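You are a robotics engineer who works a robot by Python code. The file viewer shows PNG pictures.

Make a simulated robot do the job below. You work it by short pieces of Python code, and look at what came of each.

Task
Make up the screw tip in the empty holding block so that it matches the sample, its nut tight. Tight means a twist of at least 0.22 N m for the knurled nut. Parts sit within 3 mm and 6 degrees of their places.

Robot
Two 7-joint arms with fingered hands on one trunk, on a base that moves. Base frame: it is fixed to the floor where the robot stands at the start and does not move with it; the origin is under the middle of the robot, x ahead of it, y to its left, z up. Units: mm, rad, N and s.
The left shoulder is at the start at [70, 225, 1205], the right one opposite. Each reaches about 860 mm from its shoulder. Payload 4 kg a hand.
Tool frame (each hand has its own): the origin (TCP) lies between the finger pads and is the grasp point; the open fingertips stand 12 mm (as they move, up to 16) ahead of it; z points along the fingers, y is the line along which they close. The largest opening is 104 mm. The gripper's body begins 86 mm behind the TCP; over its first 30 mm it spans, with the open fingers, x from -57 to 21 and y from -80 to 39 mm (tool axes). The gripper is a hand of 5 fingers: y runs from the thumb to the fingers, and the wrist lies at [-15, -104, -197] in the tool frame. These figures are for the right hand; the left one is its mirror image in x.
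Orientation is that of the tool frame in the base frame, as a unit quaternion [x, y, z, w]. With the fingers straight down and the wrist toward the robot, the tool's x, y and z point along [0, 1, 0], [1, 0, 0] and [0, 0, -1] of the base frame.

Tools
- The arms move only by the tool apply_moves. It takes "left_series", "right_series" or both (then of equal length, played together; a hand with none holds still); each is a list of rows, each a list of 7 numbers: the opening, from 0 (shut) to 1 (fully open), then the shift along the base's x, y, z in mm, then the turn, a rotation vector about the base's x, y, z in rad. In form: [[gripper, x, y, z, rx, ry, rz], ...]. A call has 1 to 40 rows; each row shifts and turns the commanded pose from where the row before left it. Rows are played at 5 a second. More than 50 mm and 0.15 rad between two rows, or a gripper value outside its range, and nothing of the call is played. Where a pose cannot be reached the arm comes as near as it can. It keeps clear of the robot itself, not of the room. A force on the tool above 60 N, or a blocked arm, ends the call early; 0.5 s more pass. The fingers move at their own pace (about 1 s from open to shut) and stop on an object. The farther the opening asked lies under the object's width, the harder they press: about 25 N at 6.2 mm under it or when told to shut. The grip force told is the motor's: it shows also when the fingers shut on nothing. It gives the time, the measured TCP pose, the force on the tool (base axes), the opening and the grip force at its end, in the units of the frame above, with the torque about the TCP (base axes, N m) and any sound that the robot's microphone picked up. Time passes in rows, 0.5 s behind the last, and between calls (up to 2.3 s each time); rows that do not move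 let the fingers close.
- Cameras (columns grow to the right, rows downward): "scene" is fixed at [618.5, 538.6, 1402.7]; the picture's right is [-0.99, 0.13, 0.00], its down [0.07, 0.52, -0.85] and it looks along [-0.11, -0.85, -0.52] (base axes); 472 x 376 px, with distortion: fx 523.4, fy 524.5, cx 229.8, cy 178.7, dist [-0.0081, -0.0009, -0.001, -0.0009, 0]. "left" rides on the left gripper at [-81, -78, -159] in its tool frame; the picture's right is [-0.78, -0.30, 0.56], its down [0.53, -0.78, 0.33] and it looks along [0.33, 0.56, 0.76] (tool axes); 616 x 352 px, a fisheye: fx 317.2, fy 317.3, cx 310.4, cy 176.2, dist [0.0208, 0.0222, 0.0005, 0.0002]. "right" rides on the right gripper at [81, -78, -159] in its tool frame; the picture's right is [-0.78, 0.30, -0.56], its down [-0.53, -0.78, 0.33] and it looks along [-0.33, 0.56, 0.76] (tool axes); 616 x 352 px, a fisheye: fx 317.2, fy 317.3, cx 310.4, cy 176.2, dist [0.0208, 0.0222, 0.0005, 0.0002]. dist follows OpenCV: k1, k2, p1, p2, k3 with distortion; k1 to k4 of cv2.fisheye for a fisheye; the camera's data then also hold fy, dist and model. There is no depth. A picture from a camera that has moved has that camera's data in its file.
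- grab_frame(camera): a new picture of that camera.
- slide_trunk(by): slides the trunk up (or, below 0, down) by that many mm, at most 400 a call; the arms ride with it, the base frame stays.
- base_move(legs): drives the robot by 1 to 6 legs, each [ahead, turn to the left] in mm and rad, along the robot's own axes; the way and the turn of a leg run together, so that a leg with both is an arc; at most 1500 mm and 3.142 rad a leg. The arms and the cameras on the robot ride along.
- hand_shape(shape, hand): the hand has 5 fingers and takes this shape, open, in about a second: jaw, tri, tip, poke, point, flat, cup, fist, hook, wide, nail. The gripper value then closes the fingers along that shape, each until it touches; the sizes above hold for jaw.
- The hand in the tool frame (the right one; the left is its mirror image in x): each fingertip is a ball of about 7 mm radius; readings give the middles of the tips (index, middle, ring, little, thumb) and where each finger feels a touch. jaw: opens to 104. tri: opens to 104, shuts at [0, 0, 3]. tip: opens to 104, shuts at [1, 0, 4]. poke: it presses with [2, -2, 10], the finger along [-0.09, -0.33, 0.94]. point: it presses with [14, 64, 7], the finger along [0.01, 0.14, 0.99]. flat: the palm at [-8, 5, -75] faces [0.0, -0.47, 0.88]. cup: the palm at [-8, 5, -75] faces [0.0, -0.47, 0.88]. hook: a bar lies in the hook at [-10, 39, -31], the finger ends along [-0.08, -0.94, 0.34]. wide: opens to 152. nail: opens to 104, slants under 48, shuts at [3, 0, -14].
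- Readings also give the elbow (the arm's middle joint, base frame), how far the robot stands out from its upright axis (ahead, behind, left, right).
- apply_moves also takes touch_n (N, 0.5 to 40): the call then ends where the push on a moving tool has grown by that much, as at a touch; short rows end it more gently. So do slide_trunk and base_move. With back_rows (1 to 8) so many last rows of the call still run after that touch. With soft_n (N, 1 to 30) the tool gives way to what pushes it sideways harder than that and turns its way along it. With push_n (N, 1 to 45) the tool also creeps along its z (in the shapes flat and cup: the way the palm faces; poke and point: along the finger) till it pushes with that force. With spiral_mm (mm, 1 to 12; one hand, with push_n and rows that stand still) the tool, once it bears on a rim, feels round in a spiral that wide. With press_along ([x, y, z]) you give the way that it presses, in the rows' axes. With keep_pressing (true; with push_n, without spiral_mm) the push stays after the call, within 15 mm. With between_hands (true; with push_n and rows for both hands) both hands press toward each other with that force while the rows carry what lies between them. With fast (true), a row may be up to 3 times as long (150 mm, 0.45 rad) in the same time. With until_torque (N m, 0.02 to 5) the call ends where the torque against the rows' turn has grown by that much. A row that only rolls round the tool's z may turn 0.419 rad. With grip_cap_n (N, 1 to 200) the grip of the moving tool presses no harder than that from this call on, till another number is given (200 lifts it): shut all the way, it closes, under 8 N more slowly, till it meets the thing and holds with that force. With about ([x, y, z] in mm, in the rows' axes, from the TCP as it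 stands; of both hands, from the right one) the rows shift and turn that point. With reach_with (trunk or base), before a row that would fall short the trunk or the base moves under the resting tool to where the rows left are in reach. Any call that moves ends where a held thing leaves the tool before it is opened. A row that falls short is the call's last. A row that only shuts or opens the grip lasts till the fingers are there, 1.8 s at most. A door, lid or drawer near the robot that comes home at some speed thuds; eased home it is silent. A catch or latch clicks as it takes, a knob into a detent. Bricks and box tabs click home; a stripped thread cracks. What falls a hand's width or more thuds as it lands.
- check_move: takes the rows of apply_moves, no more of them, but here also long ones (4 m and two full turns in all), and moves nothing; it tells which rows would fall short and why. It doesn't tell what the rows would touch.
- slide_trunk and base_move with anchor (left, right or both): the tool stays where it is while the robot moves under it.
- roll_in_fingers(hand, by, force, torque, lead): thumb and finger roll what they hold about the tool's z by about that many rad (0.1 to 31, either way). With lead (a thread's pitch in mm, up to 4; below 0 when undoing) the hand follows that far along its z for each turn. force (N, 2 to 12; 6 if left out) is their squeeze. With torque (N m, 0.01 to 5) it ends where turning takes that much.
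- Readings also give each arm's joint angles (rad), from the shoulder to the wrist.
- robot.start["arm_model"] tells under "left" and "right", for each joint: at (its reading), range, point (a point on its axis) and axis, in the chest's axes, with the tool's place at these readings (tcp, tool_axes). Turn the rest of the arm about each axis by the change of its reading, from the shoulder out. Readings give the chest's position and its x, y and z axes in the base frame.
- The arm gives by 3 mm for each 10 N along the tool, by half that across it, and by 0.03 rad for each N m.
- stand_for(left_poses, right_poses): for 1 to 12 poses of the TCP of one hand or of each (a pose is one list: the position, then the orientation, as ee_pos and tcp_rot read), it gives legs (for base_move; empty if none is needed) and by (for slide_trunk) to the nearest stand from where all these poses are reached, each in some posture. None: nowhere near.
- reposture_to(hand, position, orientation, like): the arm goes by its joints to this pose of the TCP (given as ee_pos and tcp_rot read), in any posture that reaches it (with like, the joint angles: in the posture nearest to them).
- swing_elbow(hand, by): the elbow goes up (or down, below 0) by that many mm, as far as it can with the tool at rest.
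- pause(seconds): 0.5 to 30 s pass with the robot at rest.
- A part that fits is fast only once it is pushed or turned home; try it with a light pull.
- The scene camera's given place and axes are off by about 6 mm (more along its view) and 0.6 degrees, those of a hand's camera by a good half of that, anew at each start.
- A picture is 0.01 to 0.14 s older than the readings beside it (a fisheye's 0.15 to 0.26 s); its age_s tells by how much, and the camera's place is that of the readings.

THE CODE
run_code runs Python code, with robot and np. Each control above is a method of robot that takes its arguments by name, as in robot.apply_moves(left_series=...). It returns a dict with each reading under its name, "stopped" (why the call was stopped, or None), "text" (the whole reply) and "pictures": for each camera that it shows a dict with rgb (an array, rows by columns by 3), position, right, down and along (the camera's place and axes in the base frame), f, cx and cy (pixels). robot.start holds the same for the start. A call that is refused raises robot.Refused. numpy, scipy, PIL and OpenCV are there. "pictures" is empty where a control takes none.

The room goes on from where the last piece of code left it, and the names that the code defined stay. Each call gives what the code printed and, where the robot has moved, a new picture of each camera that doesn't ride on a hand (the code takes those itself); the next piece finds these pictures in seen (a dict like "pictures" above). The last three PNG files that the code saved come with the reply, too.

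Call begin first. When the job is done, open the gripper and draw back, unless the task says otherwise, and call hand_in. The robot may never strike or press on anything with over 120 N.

Request:
begin()

```text
The code runs in /workdir/runs/start0.
time: 0.0
left_ee_pos: [504.9, 107.1, 1105.0]
left_tcp_rot: [0.707, 0.707, 0.001, -0.001]
left_force: [0.1, 0.0, 0.1]
left_torque: [0.02, 0.01, -0.02]
left_grip_width: 103.7
left_grasp_force: 0.1
left_shape: jaw
left_fingertips: [[-5.8, 58.1, 2.9], [10.4, 59.1, 4.0], [28.8, 60.4, 0.7], [43.2, 56.5, -18.9], [0.2, -59.0, 1.6]]
left_joint angles: [1.286, 0.531, -0.899, 2.075, 0.894, -1.963, 1.129]
left_elbow: [354.8, 376.6, 1135.3]
right_ee_pos: [436.1, -280.9, 1140.3]
right_tcp_rot: [0.707, 0.707, 0.0, 0.0]
right_force: [-0.9, -0.4, -0.3]
right_torque: [-0.01, -0.01, 0.02]
right_grip_width: 103.7
right_grasp_force: 0.0
right_shape: jaw
right_fingertips: [[6.3, 57.7, 2.9], [-10.3, 58.4, 3.9], [-28.6, 59.5, 0.0], [-42.8, 57.4, -19.3], [-0.7, -59.2, 2.0]]
right_joint angles: [-0.068, 2.145, 0.344, 2.29, 1.623, -0.96, 1.002]
right_elbow: [100.0, -498.6, 1391.4]
trunk travel left (down, up): [-700.0, 240.0]
robot x, y, heading: [-0.2, 0.4, 0.002]
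stands out: [581.0, 270.0, 455.0, 579.0]
chest position: [0.1, -0.6, 1204.9]
chest axes: [[1.0, 0.0, -0.0002], [0.0, 1.0, 0.0001], [0.0002, -0.0001, 1.0]]
at 0 s; pictures: scene
```

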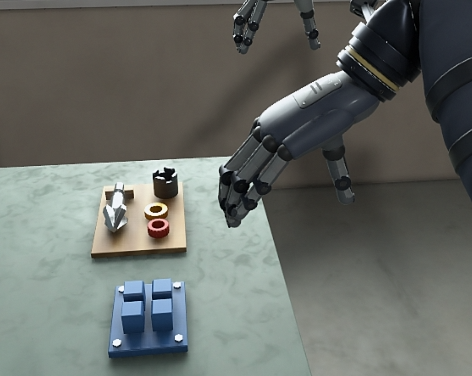

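```python
from PIL import Image
import cv2
print(robot.start.keys())
for k,v in robot.start.items():
    if k not in('pictures',): print(k, v)
def save(p,name,s=2):
    im=Image.fromarray(p['rgb']); im=im.resize((im.width*s,im.height*s),Image.LANCZOS); im.save(name)
P={}
for c in ['scene','left','right']:
    r=robot.grab_frame(camera=c)
    p=r['pictures'][c]; P[c]=p
    print({k:v for k,v in p.items() if k!='rgb'})
    save(p,c+'.png',3 if c=='scene' else 2)
```

```text
dict_keys(['stopped', 'text', 'time', 'left_ee_pos', 'left_tcp_rot', 'left_force', 'left_torque', 'left_grip_width', 'left_grasp_force', 'left_shape', 'left_fingertips', 'left_joint angles', 'left_elbow', 'right_ee_pos', 'right_tcp_rot', 'right_force', 'right_torque', 'right_grip_width', 'right_grasp_force', 'right_shape', 'right_fingertips', 'right_joint angles', 'right_elbow', 'trunk travel left (down, up)', 'robot x, y, heading', 'stands out', 'chest position', 'chest axes', 'pictures', 'arm_model'])
stopped None
text time: 0.0
left_ee_pos: [504.9, 107.1, 1105.0]
left_tcp_rot: [0.707, 0.707, 0.001, -0.001]
left_force: [0.1, 0.0, 0.1]
left_torque: [0.02, 0.01, -0.02]
left_grip_width: 103.7
left_grasp_force: 0.1
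left_shape: jaw
left_fingertips: [[-5.8, 58.1, 2.9], [10.4, 59.1, 4.0], [28.8, 60.4, 0.7], [43.2, 56.5, -18.9], [0.2, -59.0, 1.6]]
left_joint angles: [1.286, 0.531, -0.899, 2.075, 0.894, -1.963, 1.129]
left_elbow: [354.8, 376.6, 1135.3]
right_ee_pos: [436.1, -280.9, 1140.3]
right_tcp_rot: [0.707, 0.707, 0.0, 0.0]
right_force: [-0.9, -0.4, -0.3]
right_torque: [-0.01, -0.01, 0.02]
right_grip_width: 103.7
right_grasp_force: 0.0
right_shape: jaw
right_fingertips: [[6.3, 57.7, 2.9], [-10.3, 58.4, 3.9], [-28.6, 59.5, 0.0], [-42.8, 57.4, -19.3], [-0.7, -59.2, 2.0]]
right_joint angles: [-0.068, 2.145, 0.344, 2.29, 1.623, -0.96, 1.002]
right_elbow: [100.0, -498.6, 1391.4]
trunk travel left (down, up): [-700.0, 240.0]
robot x, y, heading: [-0.2, 0.4, 0.002]
stands out: [581.0, 270.0, 455.0, 579.0]
chest position: [0.1, -0.6, 1204.9]
chest axes: [[1.0, 0.0, -0.0002], [0.0, 1.0, 0.0001], [0.0002, -0.0001, 1.0]]
time 0.0
left_ee_pos [504.9, 107.1, 1105.0]
left_tcp_rot [0.707, 0.707, 0.001, -0.001]
left_force [0.1, 0.0, 0.1]
left_torque [0.02, 0.01, -0.02]
left_grip_width 103.7
left_grasp_force 0.1
left_shape jaw
left_fingertips [[-5.8, 58.1, 2.9], [10.4, 59.1, 4.0], [28.8, 60.4, 0.7], [43.2, 56.5, -18.9], [0.2, -59.0, 1.6]]
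left_joint angles [1.286, 0.531, -0.899, 2.075, 0.894, -1.963, 1.129]
left_elbow [354.8, 376.6, 1135.3]
right_ee_pos [436.1, -280.9, 1140.3]
right_tcp_rot [0.707, 0.707, 0.0, 0.0]
right_force [-0.9, -0.4, -0.3]
right_torque [-0.01, -0.01, 0.02]
right_grip_width 103.7
right_grasp_force 0.0
right_shape jaw
right_fingertips [[6.3, 57.7, 2.9], [-10.3, 58.4, 3.9], [-28.6, 59.5, 0.0], [-42.8, 57.4, -19.3], [-0.7, -59.2, 2.0]]
right_joint angles [-0.068, 2.145, 0.344, 2.29, 1.623, -0.96, 1.002]
right_elbow [100.0, -498.6, 1391.4]
trunk travel left (down, up) [-700.0, 240.0]
robot x, y, heading [-0.2, 0.4, 0.002]
stands out [581.0, 270.0, 455.0, 579.0]
chest position [0.1, -0.6, 1204.9]
chest axes [[1.0, 0.0, -0.0002], [0.0, 1.0, 0.0001], [0.0002, -0.0001, 1.0]]
arm_model {'left': {'at': [1.28613, 0.53006, -0.89919, 2.07502, 0.89343, -1.96332, 1.1301], 'range': [[-1.15192, 2.96706], [-0.40143, 2.56563], [-2.56563, 2.56563], [0.03491, 2.51327], [-2.86234, 2.86234], [-2.00713, 2.00713], [-3.00197, 3.00197]], 'point': [[69.8, 155.1, 0.1], [69.8, 225.1, 0.1], [151.8, 275.1, -23.9], [354.2, 378.4, -70.1], [382.5, 297.8, -15.8], [400.5, 121.7, 98.6], [433.6, 121.7, 54.7]], 'axis': [[0.0, -1.0, 0.0001], [0.2806, 0.0001, 0.9598], [-0.8281, -0.5055, 0.2422], [0.0823, -0.537, -0.8396], [-0.0854, 0.8355, -0.5428], [-0.7221, -0.4273, -0.5441], [-0.6016, -0.0004, 0.7988]], 'slides': [False, False, False, False, False, False, False], 'tcp': [504.9, 106.8, -98.7], 'tool_axes': [[-0.0008, 1.0, -0.0001], [1.0, 0.0008, -0.0003], [-0.0003, -0.0001, -1.0]]}, 'right': {'at': [-0.06772, 2.14431, 0.34296, 2.29005, 1.62368, -0.96011, 1.00252], 'range': [[-1.15192, 2.96706], [-0.40143, 2.56563], [-2.56563, 2.56563], [0.03491, 2.51327], [-2.86234, 2.86234], [-2.00713, 2.00713], [-3.00197, 3.00197]], 'point':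 [[69.8, -154.9, 0.1], [69.8, -224.9, 0.1], [73.4, -308.1, 53.7], [101.1, -498.5, 183.1], [183.4, -440.2, 175.0], [330.4, -294.6, 134.5], [363.5, -294.6, 90.5]], 'axis': [[0.0, -1.0, 0.0001], [-0.9977, 0.0, 0.0676], [0.0367, -0.84, 0.5414], [-0.2821, 0.511, 0.812], [0.6971, 0.6907, -0.1925], [0.6732, -0.538, 0.5073], [0.6019, 0.0001, -0.7986]], 'slides': [False, False, False, False, False, False, False], 'tcp': [434.8, -279.6, -62.8], 'tool_axes': [[-0.0002, 1.0, 0.0], [1.0, 0.0002, 0.0001], [0.0001, 0.0, -1.0]]}}
{'position': array([ 618.5,  538.6, 1402.7]), 'right': array([-0.9918,  0.1276,  0.    ]), 'down': array([ 0.0666,  0.518 , -0.8528]), 'along': array([-0.1088, -0.8458, -0.5223]), 'f': 523.4, 'cx': 229.8, 'cy': 178.7, 'fy': 524.5, 'dist': array([-0.0081, -0.0009, -0.001 , -0.0009,  0.    ]), 'model': 'radial', 'age_s': 0.103}
{'position': array([ 427. ,   24.8, 1265. ]), 'right': array([-0.297 , -0.7759, -0.5565]), 'down': array([-0.778 ,  0.5345, -0.3302]), 'along': array([ 0.5537,  0.335 , -0.7624]), 'f': 317.2, 'cx': 310.4, 'cy': 176.2, 'fy': 317.3, 'dist': array([0.0208, 0.0222, 0.0005, 0.0002]), 'model': 'fisheye', 'age_s': 0.202}
{'position': array([ 357.5, -198.4, 1299.8]), 'right': array([ 0.2968, -0.7757,  0.557 ]), 'down': array([-0.7769, -0.5353, -0.3315]), 'along': array([ 0.5553, -0.3344, -0.7615]), 'f': 317.2, 'cx': 310.4, 'cy': 176.2, 'fy': 317.3, 'dist': array([0.0208, 0.0222, 0.0005, 0.0002]), 'model': 'fisheye', 'age_s': 0.182}
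at 0 s; pictures: scene.png, left.png, right.png
```

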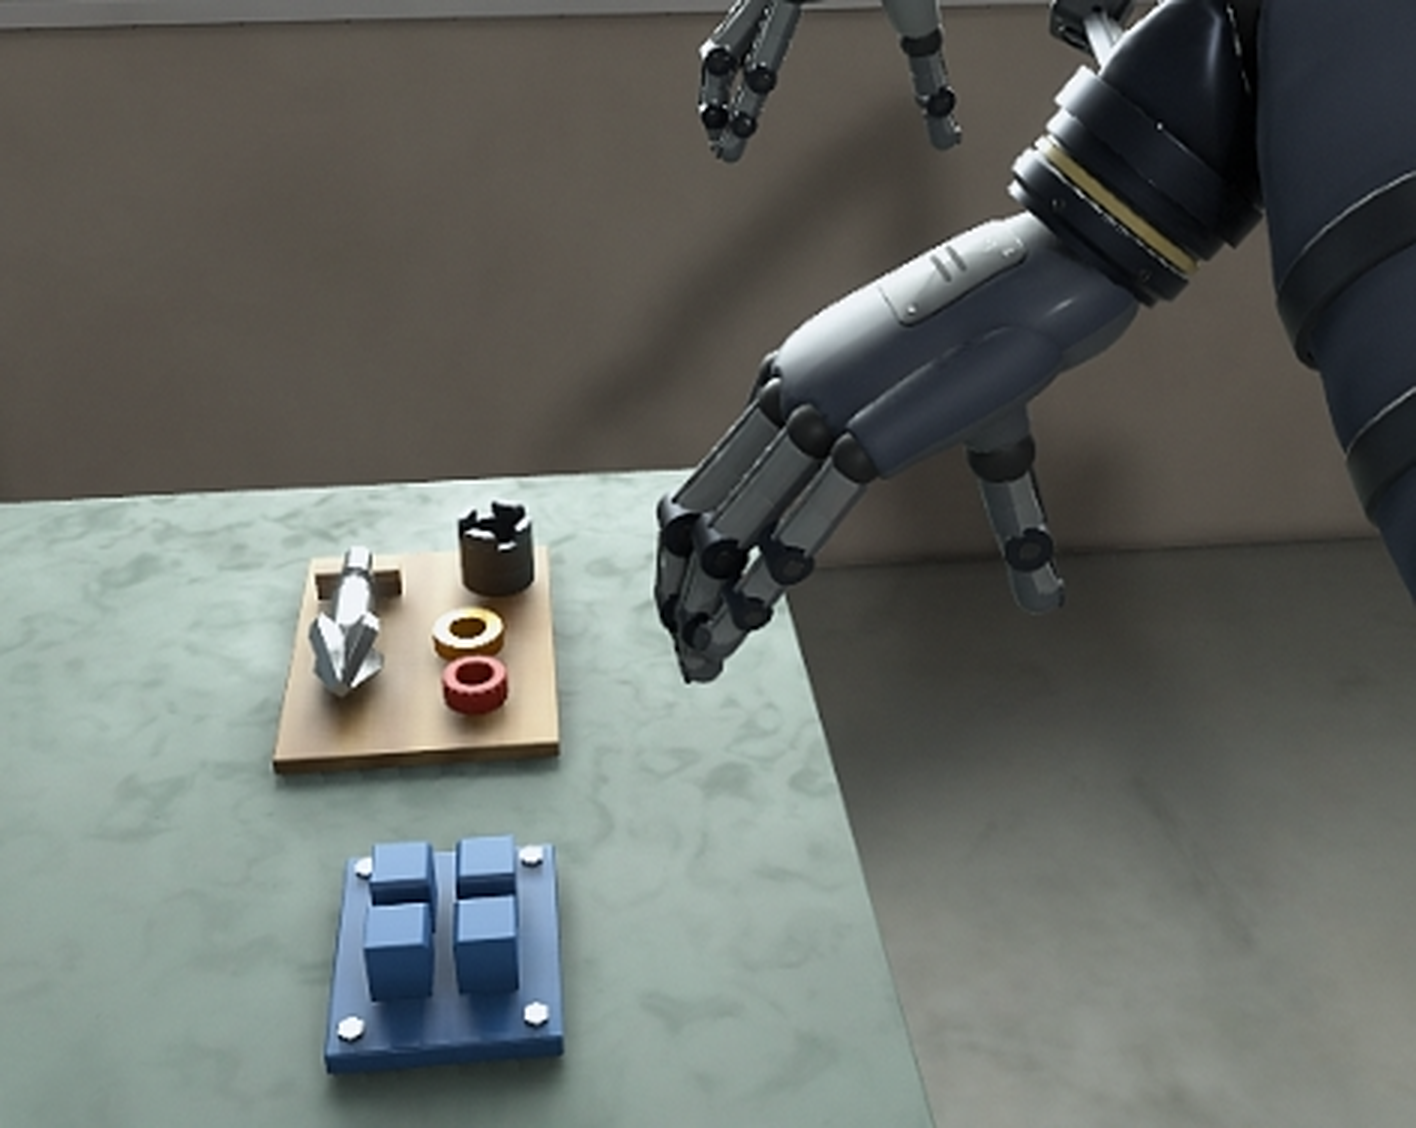

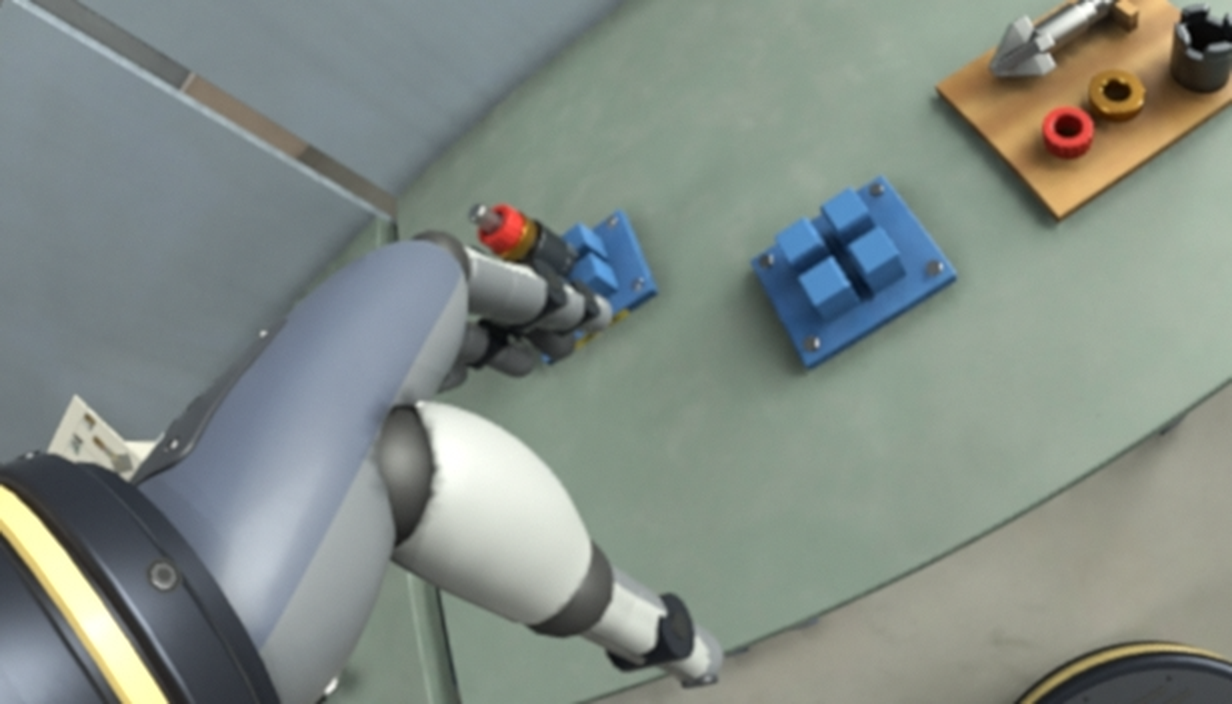

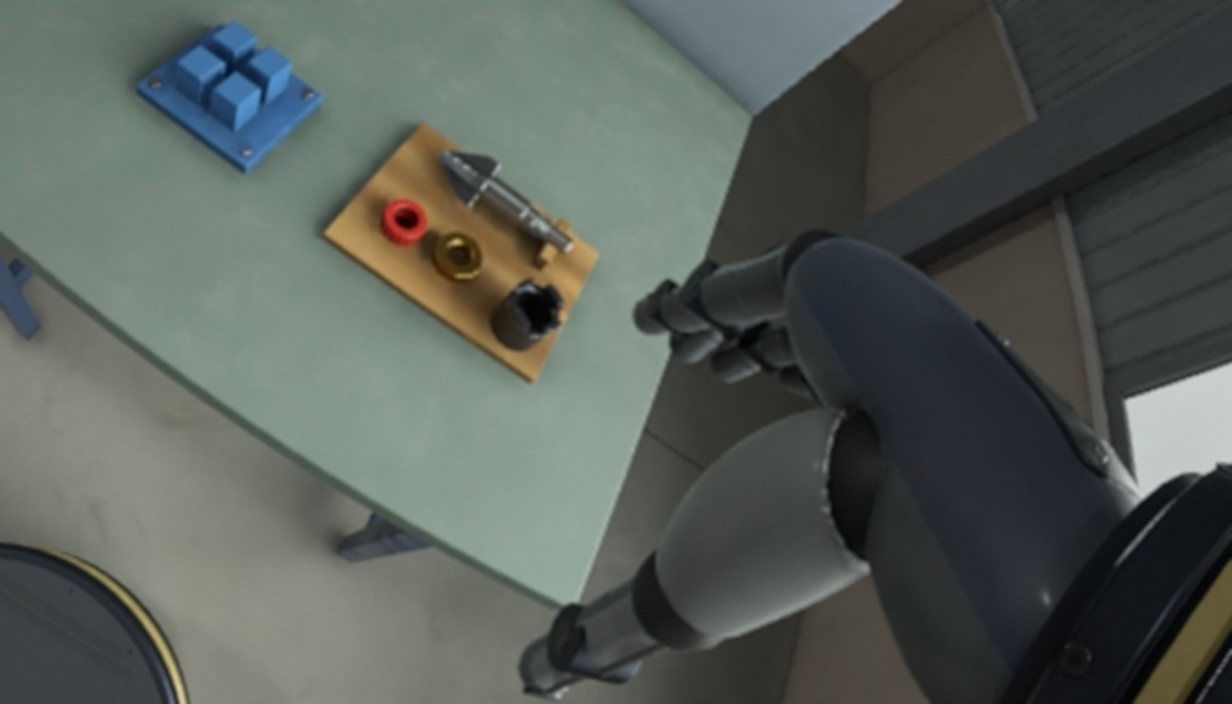

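```python
from scipy.spatial.transform import Rotation as Rot
from scipy.optimize import least_squares
np.set_printoptions(precision=2,suppress=True)
def Rc(p): 
    M=np.array([p['right'],p['down'],p['along']],float)
    U,S,Vt=np.linalg.svd(M); return U@Vt
def Kmat(p): return np.array([[p['f'],0,p['cx']],[0,p['fy'],p['cy']],[0,0,1.]])
def ray(p,uv):
    uv=np.array(uv,float).reshape(-1,1,2)
    if p['model']=='fisheye': n=cv2.fisheye.undistortPoints(uv,Kmat(p),np.array(p['dist'],float))
    else: n=cv2.undistortPoints(uv,Kmat(p),np.array(p['dist'],float))
    n=n.reshape(-1,2); d=np.c_[n,np.ones(len(n))]@Rc(p)
    d/=np.linalg.norm(d,axis=1)[:,None]
    return d[0] if len(d)==1 else d
def proj(p,X):
    X=np.array(X,float); one=X.ndim==1
    c=(X.reshape(-1,3)-p['position'])@Rc(p).T
    if p['model']=='fisheye':
        r=np.hypot(c[:,0],c[:,1]); th=np.arctan2(r,c[:,2]); k=p['dist']
        td=th*(1+k[0]*th**2+k[1]*th**4+k[2]*th**6+k[3]*th**8)
        s=td/np.maximum(r,1e-9)
        uv=np.c_[p['f']*c[:,0]*s+p['cx'],p['fy']*c[:,1]*s+p['cy']]
    else:
        uv=cv2.projectPoints(c,np.zeros(3),np.zeros(3),Kmat(p),np.array(p['dist'],float))[0].reshape(-1,2)
    return uv[0] if one else uv
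def tri(obs):
    A=np.zeros((3,3));b=np.zeros(3)
    for p,uv in obs:
        d=ray(p,uv); M=np.eye(3)-np.outer(d,d); A+=M; b+=M@p['position']
    X=np.linalg.solve(A,b)
    return X,[np.round(proj(p,X)-uv,1) for p,uv in obs]
def onz(p,uv,z):
    d=ray(p,uv); return p['position']+d*(z-p['position'][2])/d[2]
def u(x,y,s): return ((x+.5)/s-.5,(y+.5)/s-.5)
S,L,R=P['scene'],P['left'],P['right']
print('red',tri([(S,u(475,673,3)),(L,u(1068,126,2)),(R,u(405,217,2))]))
print('brass',tri([(S,u(467,628,3)),(L,u(1117,90,2)),(R,u(458,254,2))]))
print('tray corner near-left',tri([(S,u(559,742,3)),(L,u(1059,214,2)),(R,u(324,233,2))]))
print('tray corner far-left',tri([(S,u(274,762,3)),(L,u(938,90,2)),(R,u(424,124,2))]))
print('bolt near-left',tri([(S,u(537,1014,3)),(L,u(812,344,2)),(R,u(155,82,2))]))
print('bolt near-right',tri([(S,u(531,856,3)),(L,u(934,268,2)),(R,u(246,152,2))]))
print('bolt far-left',tri([(S,u(350,1028,3)),(L,u(767,260,2))]))
print('bolt far-right',tri([(S,u(364,868,3)),(L,u(877,188,2)),(R,u(307,95,2))]))
print('tip',tri([(S,u(343,693,3)),(L,u(992,70,2)),(R,u(443,155,2))]))
print('tail',tri([(S,u(358,550,3)),(R,u(570,245,2))]))
print('post nl',tri([(S,u(485,915,3)),(L,u(825,283,2)),(R,u(200,62,2))]))
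```

```text
red (array([ 646.32, -169.96,  888.39]), [array([ 0.4, -0.8]), array([-1.8,  0.7]), array([0.7, 0.9])])
brass (array([ 650.16, -221.24,  883.21]), [array([ 0.7, -0.6]), array([-1.9,  0.8]), array([1. , 0.7])])
tray corner near-left (array([ 604.14, -125.54,  871.88]), [array([-0.1, -1.1]), array([-1.6,  1.6]), array([0.8, 0.7])])
tray corner far-left (array([ 753.44, -130.15,  868.58]), [array([ 0.6, -0.4]), array([-2. , -0.6]), array([-0. ,  1.4])])
bolt near-left (array([624.73,  64.06, 876.34]), [array([-0.5, -1.3]), array([-1.7,  1.1]), array([0.5, 1.2])])
bolt near-right (array([622.49, -34.98, 874.57]), [array([ 0.1, -0.5]), array([-0.8,  0.7]), array([0.6, 0.4])])
bolt far-left (array([705.1 ,  58.98, 872.23]), [array([-0.8, -0.6]), array([0.1, 0.8])])
bolt far-right (array([701.93, -37.16, 874.88]), [array([ 0.3, -0.9]), array([-1.6,  1.1]), array([1. , 0.7])])
tip (array([ 719.34, -162.78,  888.77]), [array([-0.8, -1.7]), array([-1.1,  1.6]), array([0., 1.])])
tail (array([ 716.15, -294.92,  894.85]), [array([-0.1, -0.1]), array([-0.1,  0. ])])
post nl (array([643.03,  33.47, 906.22]), [array([ 0.5, -0.8]), array([-2.3,  0.2]), array([0.6, 1.4])])
at 0 s; pictures: none, as the robot has not moved
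```

```python
print(onz(L,u(612,222,2),875),onz(L,u(638,285,2),875))
print(onz(L,u(580,238,2),906),onz(L,u(593,270,2),906))
for z in (1000,1010,1020): print(onz(L,u(479,211,2),z))
ST={}
def upd(r):
    global last
    last=r
    for k,v in r.items():
        if k not in ('pictures','text'): ST[k]=v
    return r
upd(robot.start)
def pose(h): return np.array(ST[h+'_ee_pos'],float),Rot.from_quat(ST[h+'_tcp_rot'])
def brief(r,h):
    print('t',r.get('time'),'stop:',r.get('stopped'),'| pos',r.get(h+'_ee_pos'),'rot',r.get(h+'_tcp_rot'),'F',r.get(h+'_force'),'T',r.get(h+'_torque'),'w',r.get(h+'_grip_width'),'gf',r.get(h+'_grasp_force'))
GR={'left':1.0,'right':1.0}
def rows_to(h,pos,rot=None,g=None,step=40,astep=0.12,frm=None):
    p0,R0=frm if frm is not None else pose(h)
    if g is None: g=GR[h]
    d=np.array(pos,float)-p0
    rv=(rot*R0.inv()).as_rotvec() if rot is not None else np.zeros(3)
    n=int(max(1,np.ceil(np.linalg.norm(d)/step),np.ceil(np.linalg.norm(rv)/astep)))
    return [[g,*(d/n),*(rv/n)] for _ in range(n)]
def tolist(rows): return [[float(x) for x in r] for r in rows]
def check(h,rows):
    r=robot.check_move(**{h+'_series':tolist(rows)}); print(r['text']); return r
def play(h,rows,**kw):
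    r=upd(robot.apply_moves(**{h+'_series':tolist(rows)},**kw)); GR[h]=rows[-1][0]; brief(r,h); return r
DOWN=Rot.from_matrix(np.array([[0,1,0],[1,0,0],[0,0,-1.]]).T)
def Rz(deg): return Rot.from_rotvec([0,0,np.radians(deg)])
def Ry(deg): return Rot.from_rotvec([0,np.radians(deg),0])
def Rx(deg): return Rot.from_rotvec([np.radians(deg),0,0])
r=check('left',rows_to('left',[600,320,1100]))
print(r.keys())
```

```text
[837.28 158.42 875.  ] [757.97 159.96 875.  ]
[813.24 180.29 906.  ] [773.18 179.73 906.  ]
[ 808.35  210.82 1000.  ]
[ 793.96  203.81 1010.  ]
[ 779.57  196.79 1020.  ]
every row is in reach
left fingertips at the last pose, as now bent (base frame): [[659.0, 314.0, 1098.0], [659.0, 331.0, 1097.0], [660.0, 348.0, 1101.0], [657.0, 363.0, 1120.0], [542.0, 320.0, 1099.0]]
dict_keys(['stopped', 'text', 'every row is in reach', 'left fingertips at the last pose, as now bent (base frame)', 'pictures'])
at 0 s; pictures: scene
```

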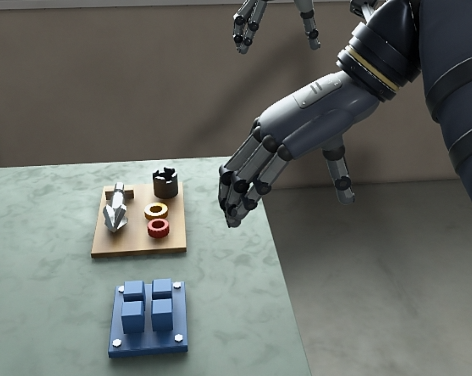

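```python
CAMT={'left':np.array([-81,-78,-159.]),'right':np.array([81,-78,-159.])}
def view_pose(h,target,Rt,dist,dtool=(0,0.6,0.8)):
    d=np.array(dtool,float); d/=np.linalg.norm(d)
    return np.array(target,float)-Rt.apply(CAMT[h]+dist*d)
PICS={}
def snap(c,name=None,s=2):
    r=upd(robot.grab_frame(camera=c)); p=r['pictures'][c]
    if name: PICS[name]=p
    if s: save(p,(name or c)+'.png',s)
    return p
def crop(p,ctr,half,name,s=6,gamma=1.0):
    if len(ctr)==3: ctr=proj(p,ctr)
    x,y=int(round(ctr[0])),int(round(ctr[1]))
    hx,hy=(half,half) if np.isscalar(half) else half
    a=p['rgb']
    if gamma!=1: a=(255*(a/255.)**gamma).astype(np.uint8)
    im=Image.fromarray(a).crop((x-hx,y-hy,x+hx,y+hy)).resize((2*hx*s,2*hy*s),Image.BICUBIC); im.save(name)
    print(name,'origin',x-hx,y-hy,'scale',s)
    return im
Rt=Ry(-25)*DOWN
pos=view_pose('left',[797,205,950],Rt,210); print(pos)
rows=rows_to('left',pos,Rt,step=25)
check('left',rows)
```

```text
[749.69 286.   937.87]
every row is in reach
left fingertips at the last pose, as now bent (base frame): [[804.0, 280.0, 961.0], [805.0, 297.0, 961.0], [804.0, 314.0, 965.0], [794.0, 329.0, 981.0], [697.0, 286.0, 913.0]]
at 0 s; pictures: scene
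```

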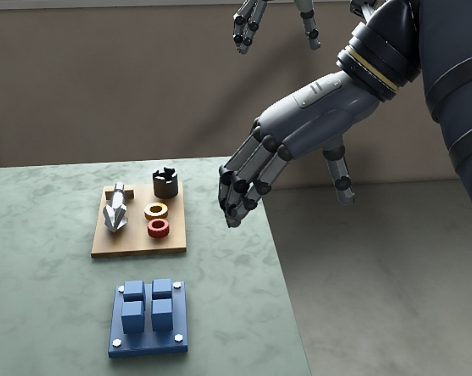

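```python
play('left',rows_to('left',[640,270,1070],Ry(-15)*DOWN,step=25))
p=snap('left','L1')
print(proj(p,[797,205,1008]))
```

```text
t 2.2 stop: None | pos [640.7, 270.3, 1072.4] rot [0.702, 0.701, 0.089, 0.092] F [0.8, -0.1, 0.3] T [-0.01, 0.0, 0.04] w 103.6 gf 0.0
[376.14 109.44]
at 2 s; pictures: scene, L1.png
```

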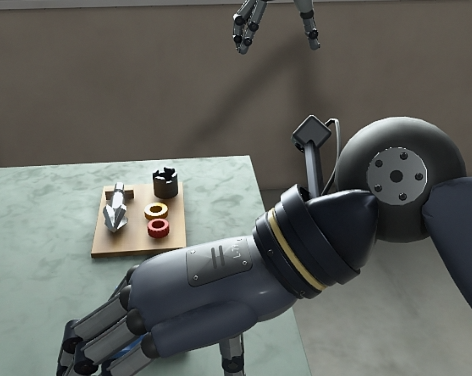

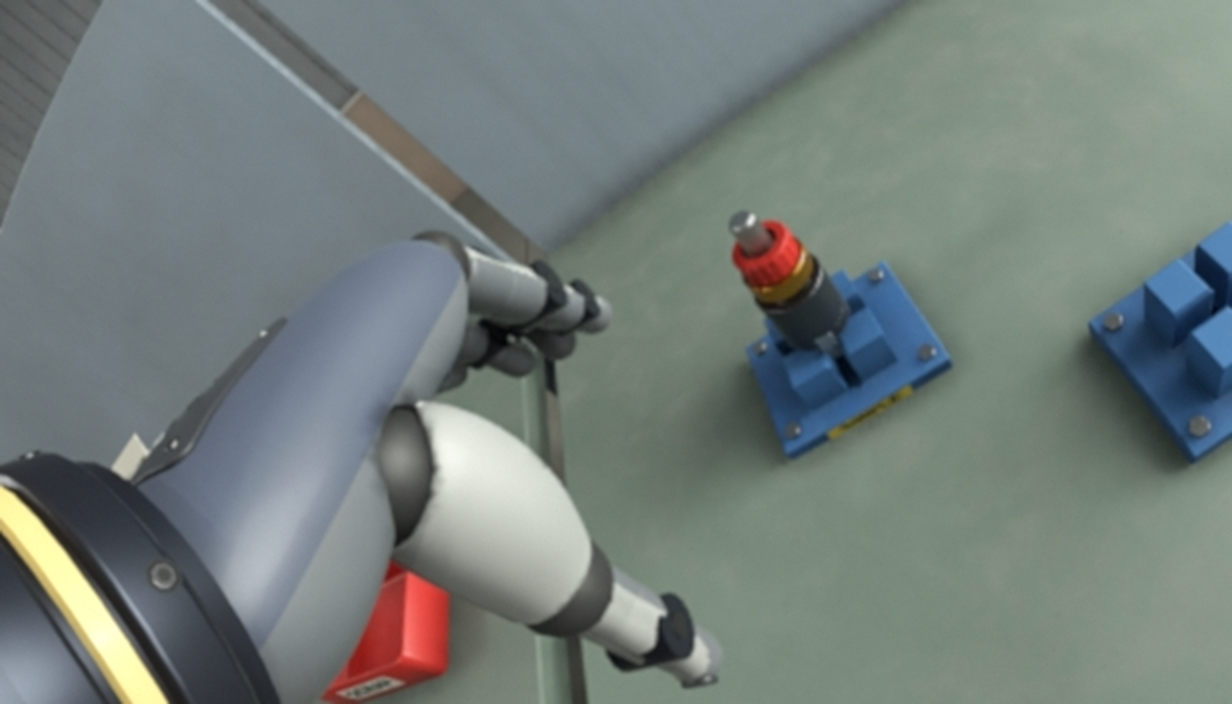

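```python
p=PICS['L1']
print('bin',onz(p,u(400,630,2),900),'table edge',onz(p,u(570,500,2),860),onz(p,u(550,300,2),860))
print('top',tri([(p,u(743,221,2)),(L,u(479,211,2))]))
for uv in [(794,430),(927,352),(877,274),(761,348)]: print(onz(p,u(*uv,2),875))
print('card',tri([(p,u(137,434,2)),(L,u(78,396,2))]))
crop(p,(410,165),(75,75),'c1.png',6)
play('left',rows_to('left',[560,420,1130],Rz(45)*Ry(-15)*DOWN,step=25))
p=snap('left','L2')
```

```text
bin [757.54 632.06 900.  ] table edge [827.65 457.62 860.  ] [1099.06  455.    860.  ]
top (array([ 808.5 ,  210.55, 1001.2 ]), [array([0.5, 0.8]), array([-0.4, -0.5])])
[766.   260.17 875.  ]
[762.56 161.83 875.  ]
[842.21 158.51 875.  ]
[844.22 257.86 875.  ]
card (array([1040.81,  959.34, 1132.62]), [array([-0.1,  0.1]), array([ 0.1, -0.1])])
c1.png origin 335 90 scale 6
t 4.3 stop: None | pos [558.6, 419.9, 1129.1] rot [0.378, 0.916, 0.123, 0.053] F [0.0, 0.3, 0.6] T [0.01, 0.01, 0.01] w 103.6 gf 0.0
at 4 s; pictures: scene, c1.png, L2.png
```

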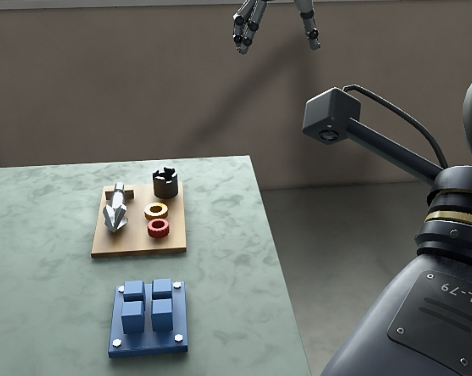

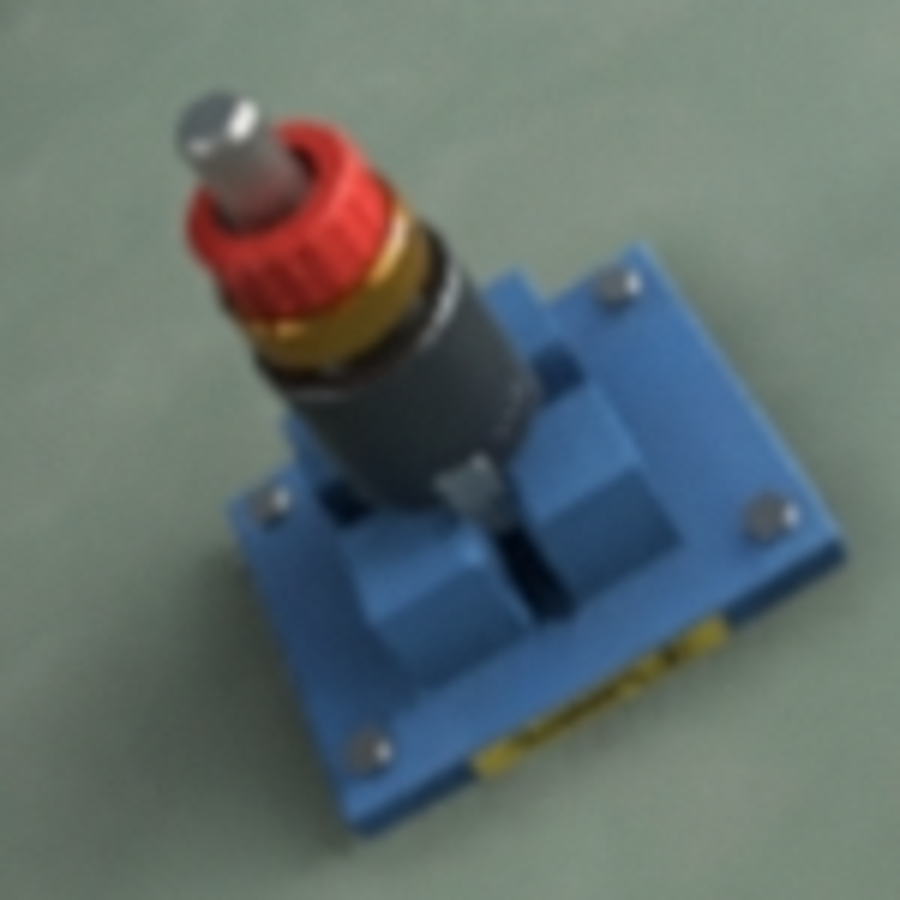

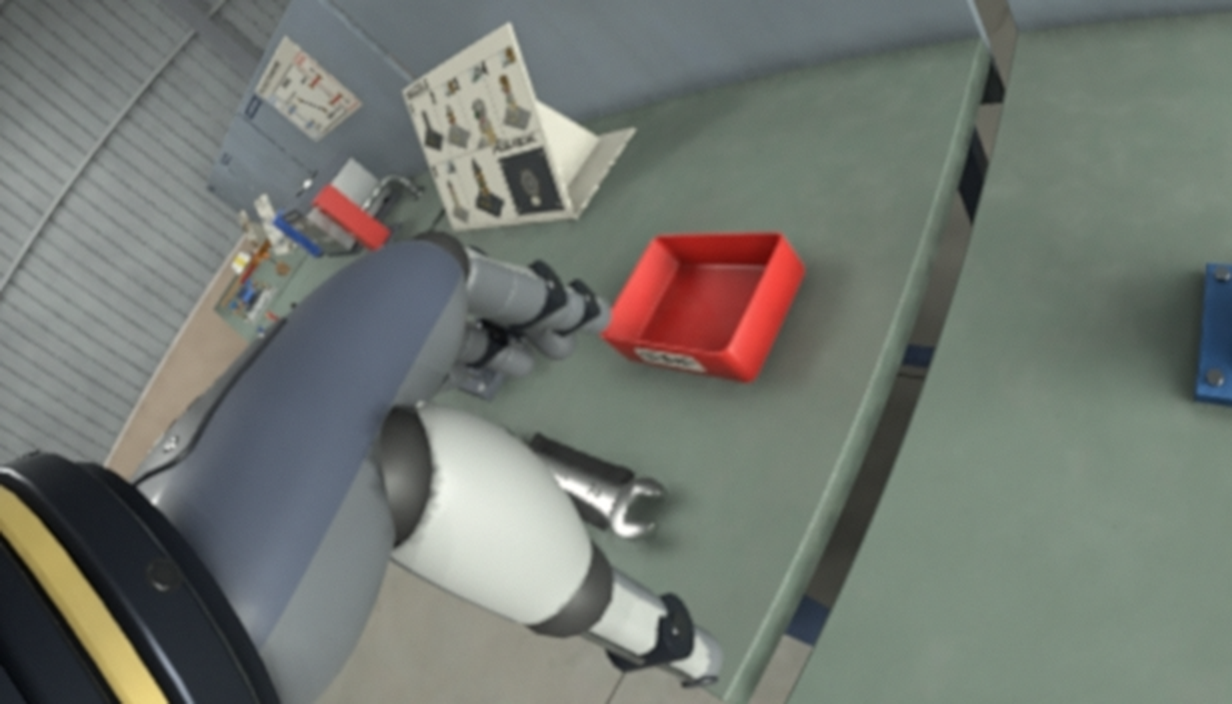

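```python
play('left',rows_to('left',[660,300,1050],Ry(-30)*DOWN,step=25))
Rt=Ry(-33)*DOWN
pos=view_pose('left',[805,210,950],Rt,185); print(pos)
pos[2]=max(pos[2],935)
rows=rows_to('left',pos,Rt,step=20)
check('left',rows)
```

```text
t 6.5 stop: None | pos [660.5, 300.7, 1047.5] rot [0.684, 0.683, 0.185, 0.18] F [-0.6, -0.8, 0.7] T [0.01, -0.01, 0.01] w 103.6 gf 0.1
[783.31 291.   922.8 ]
every row is in reach
left fingertips at the last pose, as now bent (base frame): [[834.0, 283.0, 966.0], [835.0, 300.0, 966.0], [834.0, 317.0, 970.0], [821.0, 332.0, 984.0], [735.0, 289.0, 903.0]]
at 6 s; pictures: scene
```

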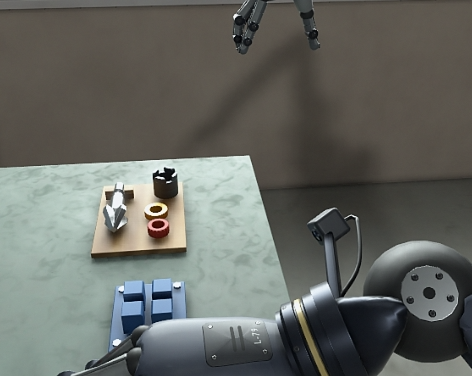

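```python
play('left',rows,touch_n=8)
p=snap('left','L3')
crop(p,[805,210,945],(90,90),'c1.png',6,0.7)
```

```text
t 13.5 stop: None | pos [783.5, 291.3, 936.4] rot [0.678, 0.679, 0.199, 0.2] F [-0.3, -0.4, 0.8] T [-0.02, -0.02, 0.0] w 103.6 gf 0.0
c1.png origin 321 45 scale 6
at 14 s; pictures: scene, L3.png, c1.png
```

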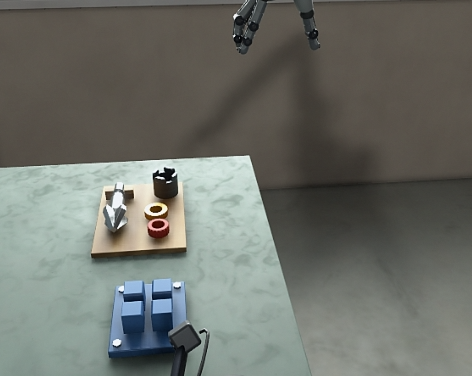

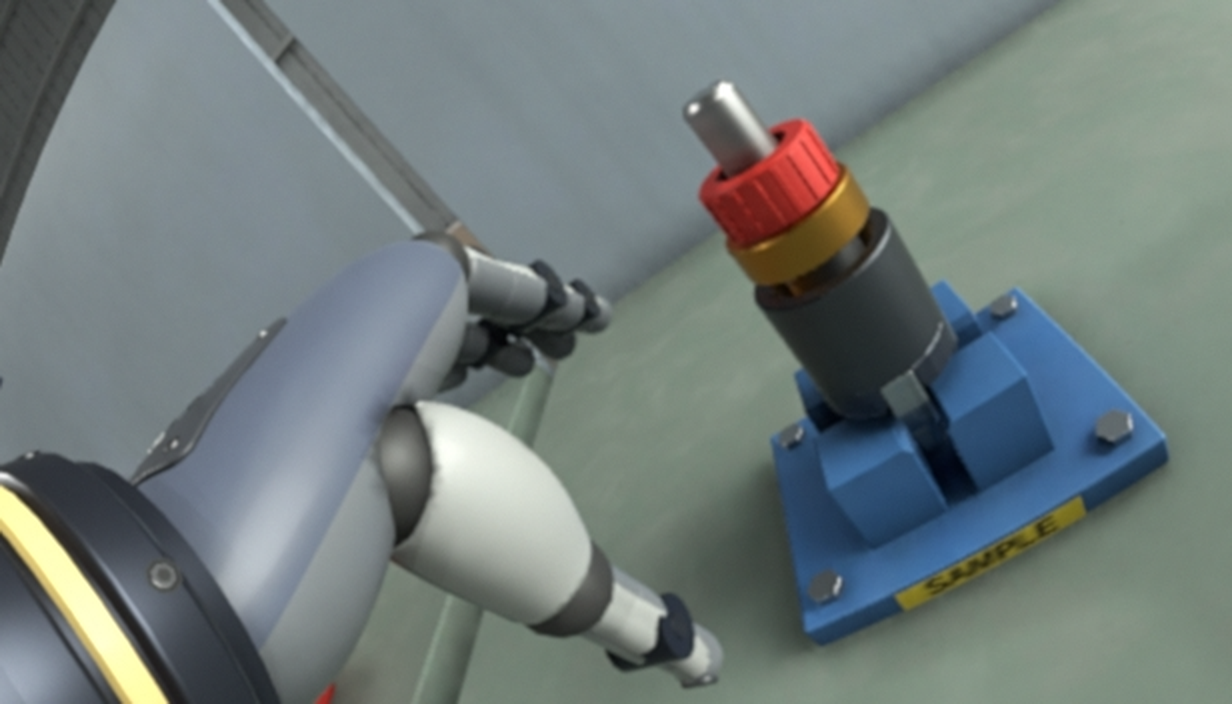

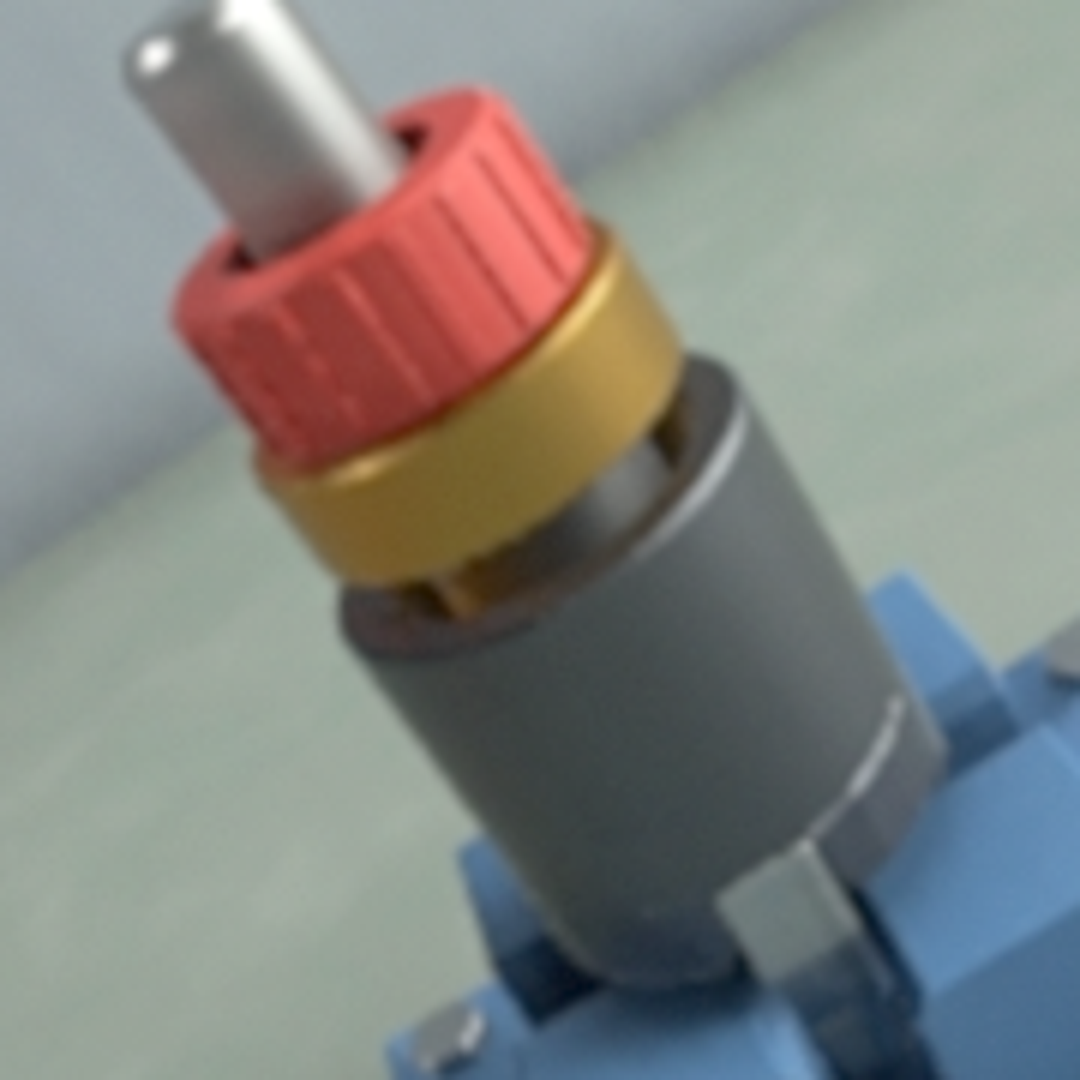

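```python
from PIL import ImageDraw
def plane_view(p,O,ex,ey,xr,yr,name,s=8,grid=10,gamma=0.75,lab0=(0,0)):
    # picture of plane O + a*ex + b*ey ; a to the right, b up
    a=np.arange(xr[0],xr[1],1/s)+.5/s; b=np.arange(yr[1],yr[0],-1/s)-.5/s
    A,B=np.meshgrid(a,b)
    X=np.array(O,float)+A[...,None]*np.array(ex,float)+B[...,None]*np.array(ey,float)
    uv=proj(p,X.reshape(-1,3)).reshape(A.shape+(2,)).astype(np.float32)
    im=cv2.remap(p['rgb'],uv[...,0],uv[...,1],cv2.INTER_CUBIC)
    im=(255*(im/255.)**gamma).astype(np.uint8)
    I=Image.fromarray(im); d=ImageDraw.Draw(I,'RGBA')
    if grid:
        for g in np.arange(np.ceil(xr[0]/grid)*grid,xr[1],grid):
            x=(g-xr[0])*s; d.line([(x,0),(x,I.height)],fill=(255,255,0,60)); d.text((x+2,2),'%d'%(g+lab0[0]),fill=(255,255,255,255))
        for g in np.arange(np.ceil(yr[0]/grid)*grid,yr[1],grid):
            y=(yr[1]-g)*s; d.line([(0,y),(I.width,y)],fill=(255,255,0,60)); d.text((2,y+2),'%d'%(g+lab0[1]),fill=(255,255,255,255))
    if name: I.save(name)
    return I
def side_view(p,xy,zr,name,half=45,**k):
    d=np.array([xy[0],xy[1],0.])-p['position']*[1,1,0]; d/=np.linalg.norm(d)
    ex=np.cross(d,[0,0,1.])
    return plane_view(p,[xy[0],xy[1],0],ex,[0,0,1],(-half,half),zr,name,**k)
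def top_view(p,z,xr,yr,name,**k):
    # right = +x, up = +y
    return plane_view(p,[0,0,z],[1,0,0],[0,1,0],xr,yr,name,**k)
p=PICS['L3']; print(p['position'])
side_view(p,(805,210),(850,1020),'c1.png',half=60,s=7)
top_view(p,875,(740,880),(140,280),'c2.png',s=6)
```

```text
[ 631.9  208.2 1026.5]
at 14 s; pictures: c1.png, c2.png
```

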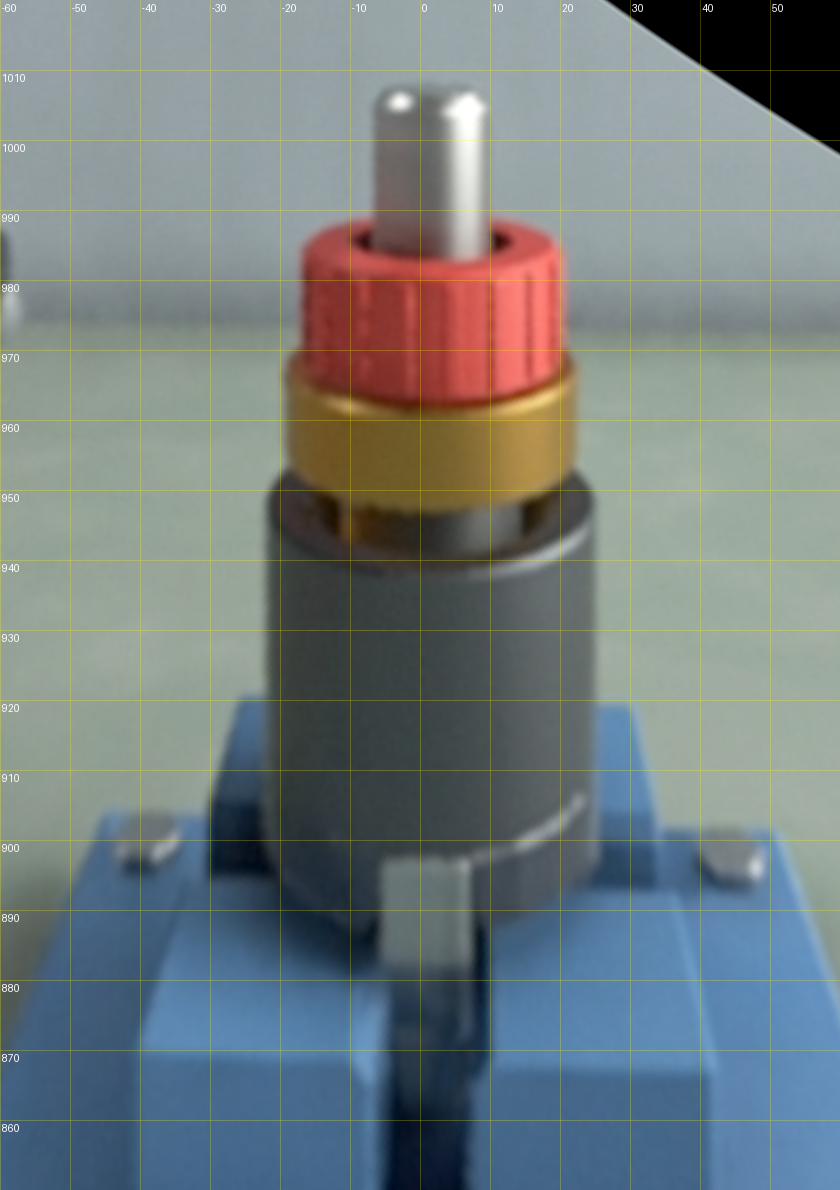

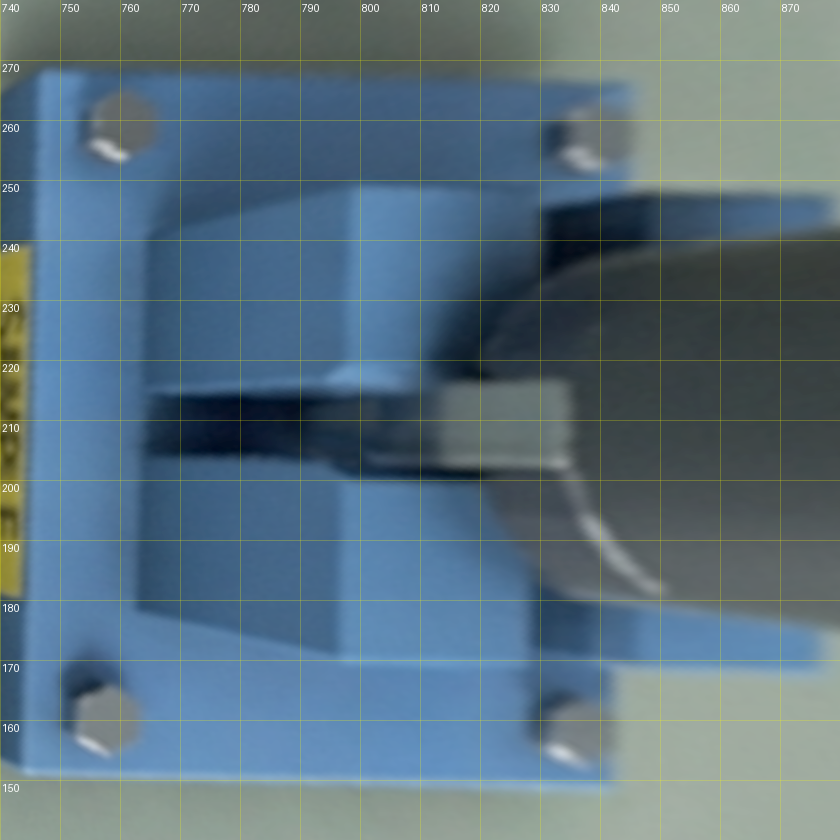

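```python
Rt=Rz(-35)*Ry(-35)*DOWN
pos=view_pose('left',[799,209,955],Rt,185); print(pos)
pos[2]=max(pos[2],935)
rows=rows_to('left',[800,310,945],Ry(-33)*DOWN,step=20)
rows+=rows_to('left',pos,Rt,step=20,astep=0.08,frm=(np.array([800,310,945.]),Ry(-33)*DOWN))
check('left',rows)
```

```text
[828.48 287.24 927.06]
left hand would fall short: row 10 (row 10: the arm is stretched; short by 4.0 mm and 0.07 rad; the last pose is in reach with the trunk moved by -100.0 mm; with reach_with the robot looks for a place from which the rows are in reach)
left fingertips at the last pose, as now bent (base frame): [[865.0, 252.0, 967.0], [876.0, 266.0, 967.0], [885.0, 280.0, 971.0], [882.0, 300.0, 984.0], [790.0, 312.0, 900.0]]
at 14 s; pictures: scene
```

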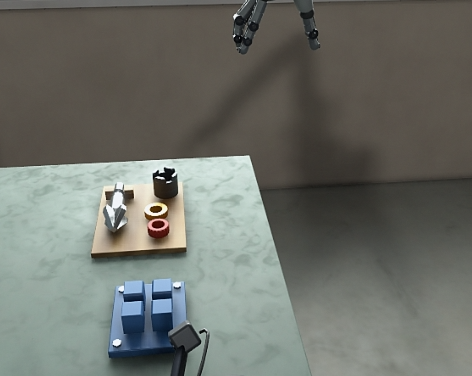

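```python
def goto(h,pos,rot=None,g=None,step=25,astep=0.1,chk=True,**kw):
    rows=rows_to(h,pos,rot,g,step,astep)
    if chk:
        r=robot.check_move(**{h+'_series':tolist(rows)})
        if 'every row is in reach' not in r['text']:
            print(r['text']); raise Exception('not in reach')
    return play(h,rows,**kw)
Rt=Rz(35)*Ry(-33)*DOWN
pos=view_pose('left',[799,209,955],Rt,190); print(pos)
pos[2]=max(pos[2],938)
goto('left',[745,300,945],Rz(10)*Ry(-33)*DOWN)
goto('left',pos,Rt)
p=snap('left','L4')
side_view(p,(799,209),(850,1020),'c1.png',half=60,s=7)
Rt=Ry(10)*DOWN
pos=view_pose('left',[799,209,950],Rt,220); print(pos)
goto('left',[720,290,1040],Ry(-10)*DOWN)
goto('left',pos,Rt)
p=snap('left','L5')
```

```text
[730.93 260.22 929.52]
t 14.4 stop: None | pos [744.8, 296.8, 945.3] rot [0.615, 0.734, 0.217, 0.186] F [0.6, -0.4, -0.4] T [0.01, 0.0, 0.01] w 103.6 gf 0.0
t 15.8 stop: None | pos [730.4, 259.9, 937.3] rot [0.442, 0.851, 0.253, 0.128] F [0.0, 1.1, 0.3] T [0.01, -0.01, -0.01] w 103.6 gf 0.0
[748.77 290.   976.12]
t 17.8 stop: None | pos [720.7, 289.9, 1041.8] rot [0.707, 0.701, 0.061, 0.064] F [0.4, -0.2, -0.6] T [0.01, 0.01, 0.01] w 103.6 gf 0.1
t 19.4 stop: None | pos [747.3, 292.5, 975.7] rot [0.702, 0.707, -0.063, -0.063] F [-0.4, -0.6, 0.5] T [-0.02, -0.04, -0.01] w 103.6 gf 0.1
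at 19 s; pictures: scene, L4.png, c1.png, L5.png
```

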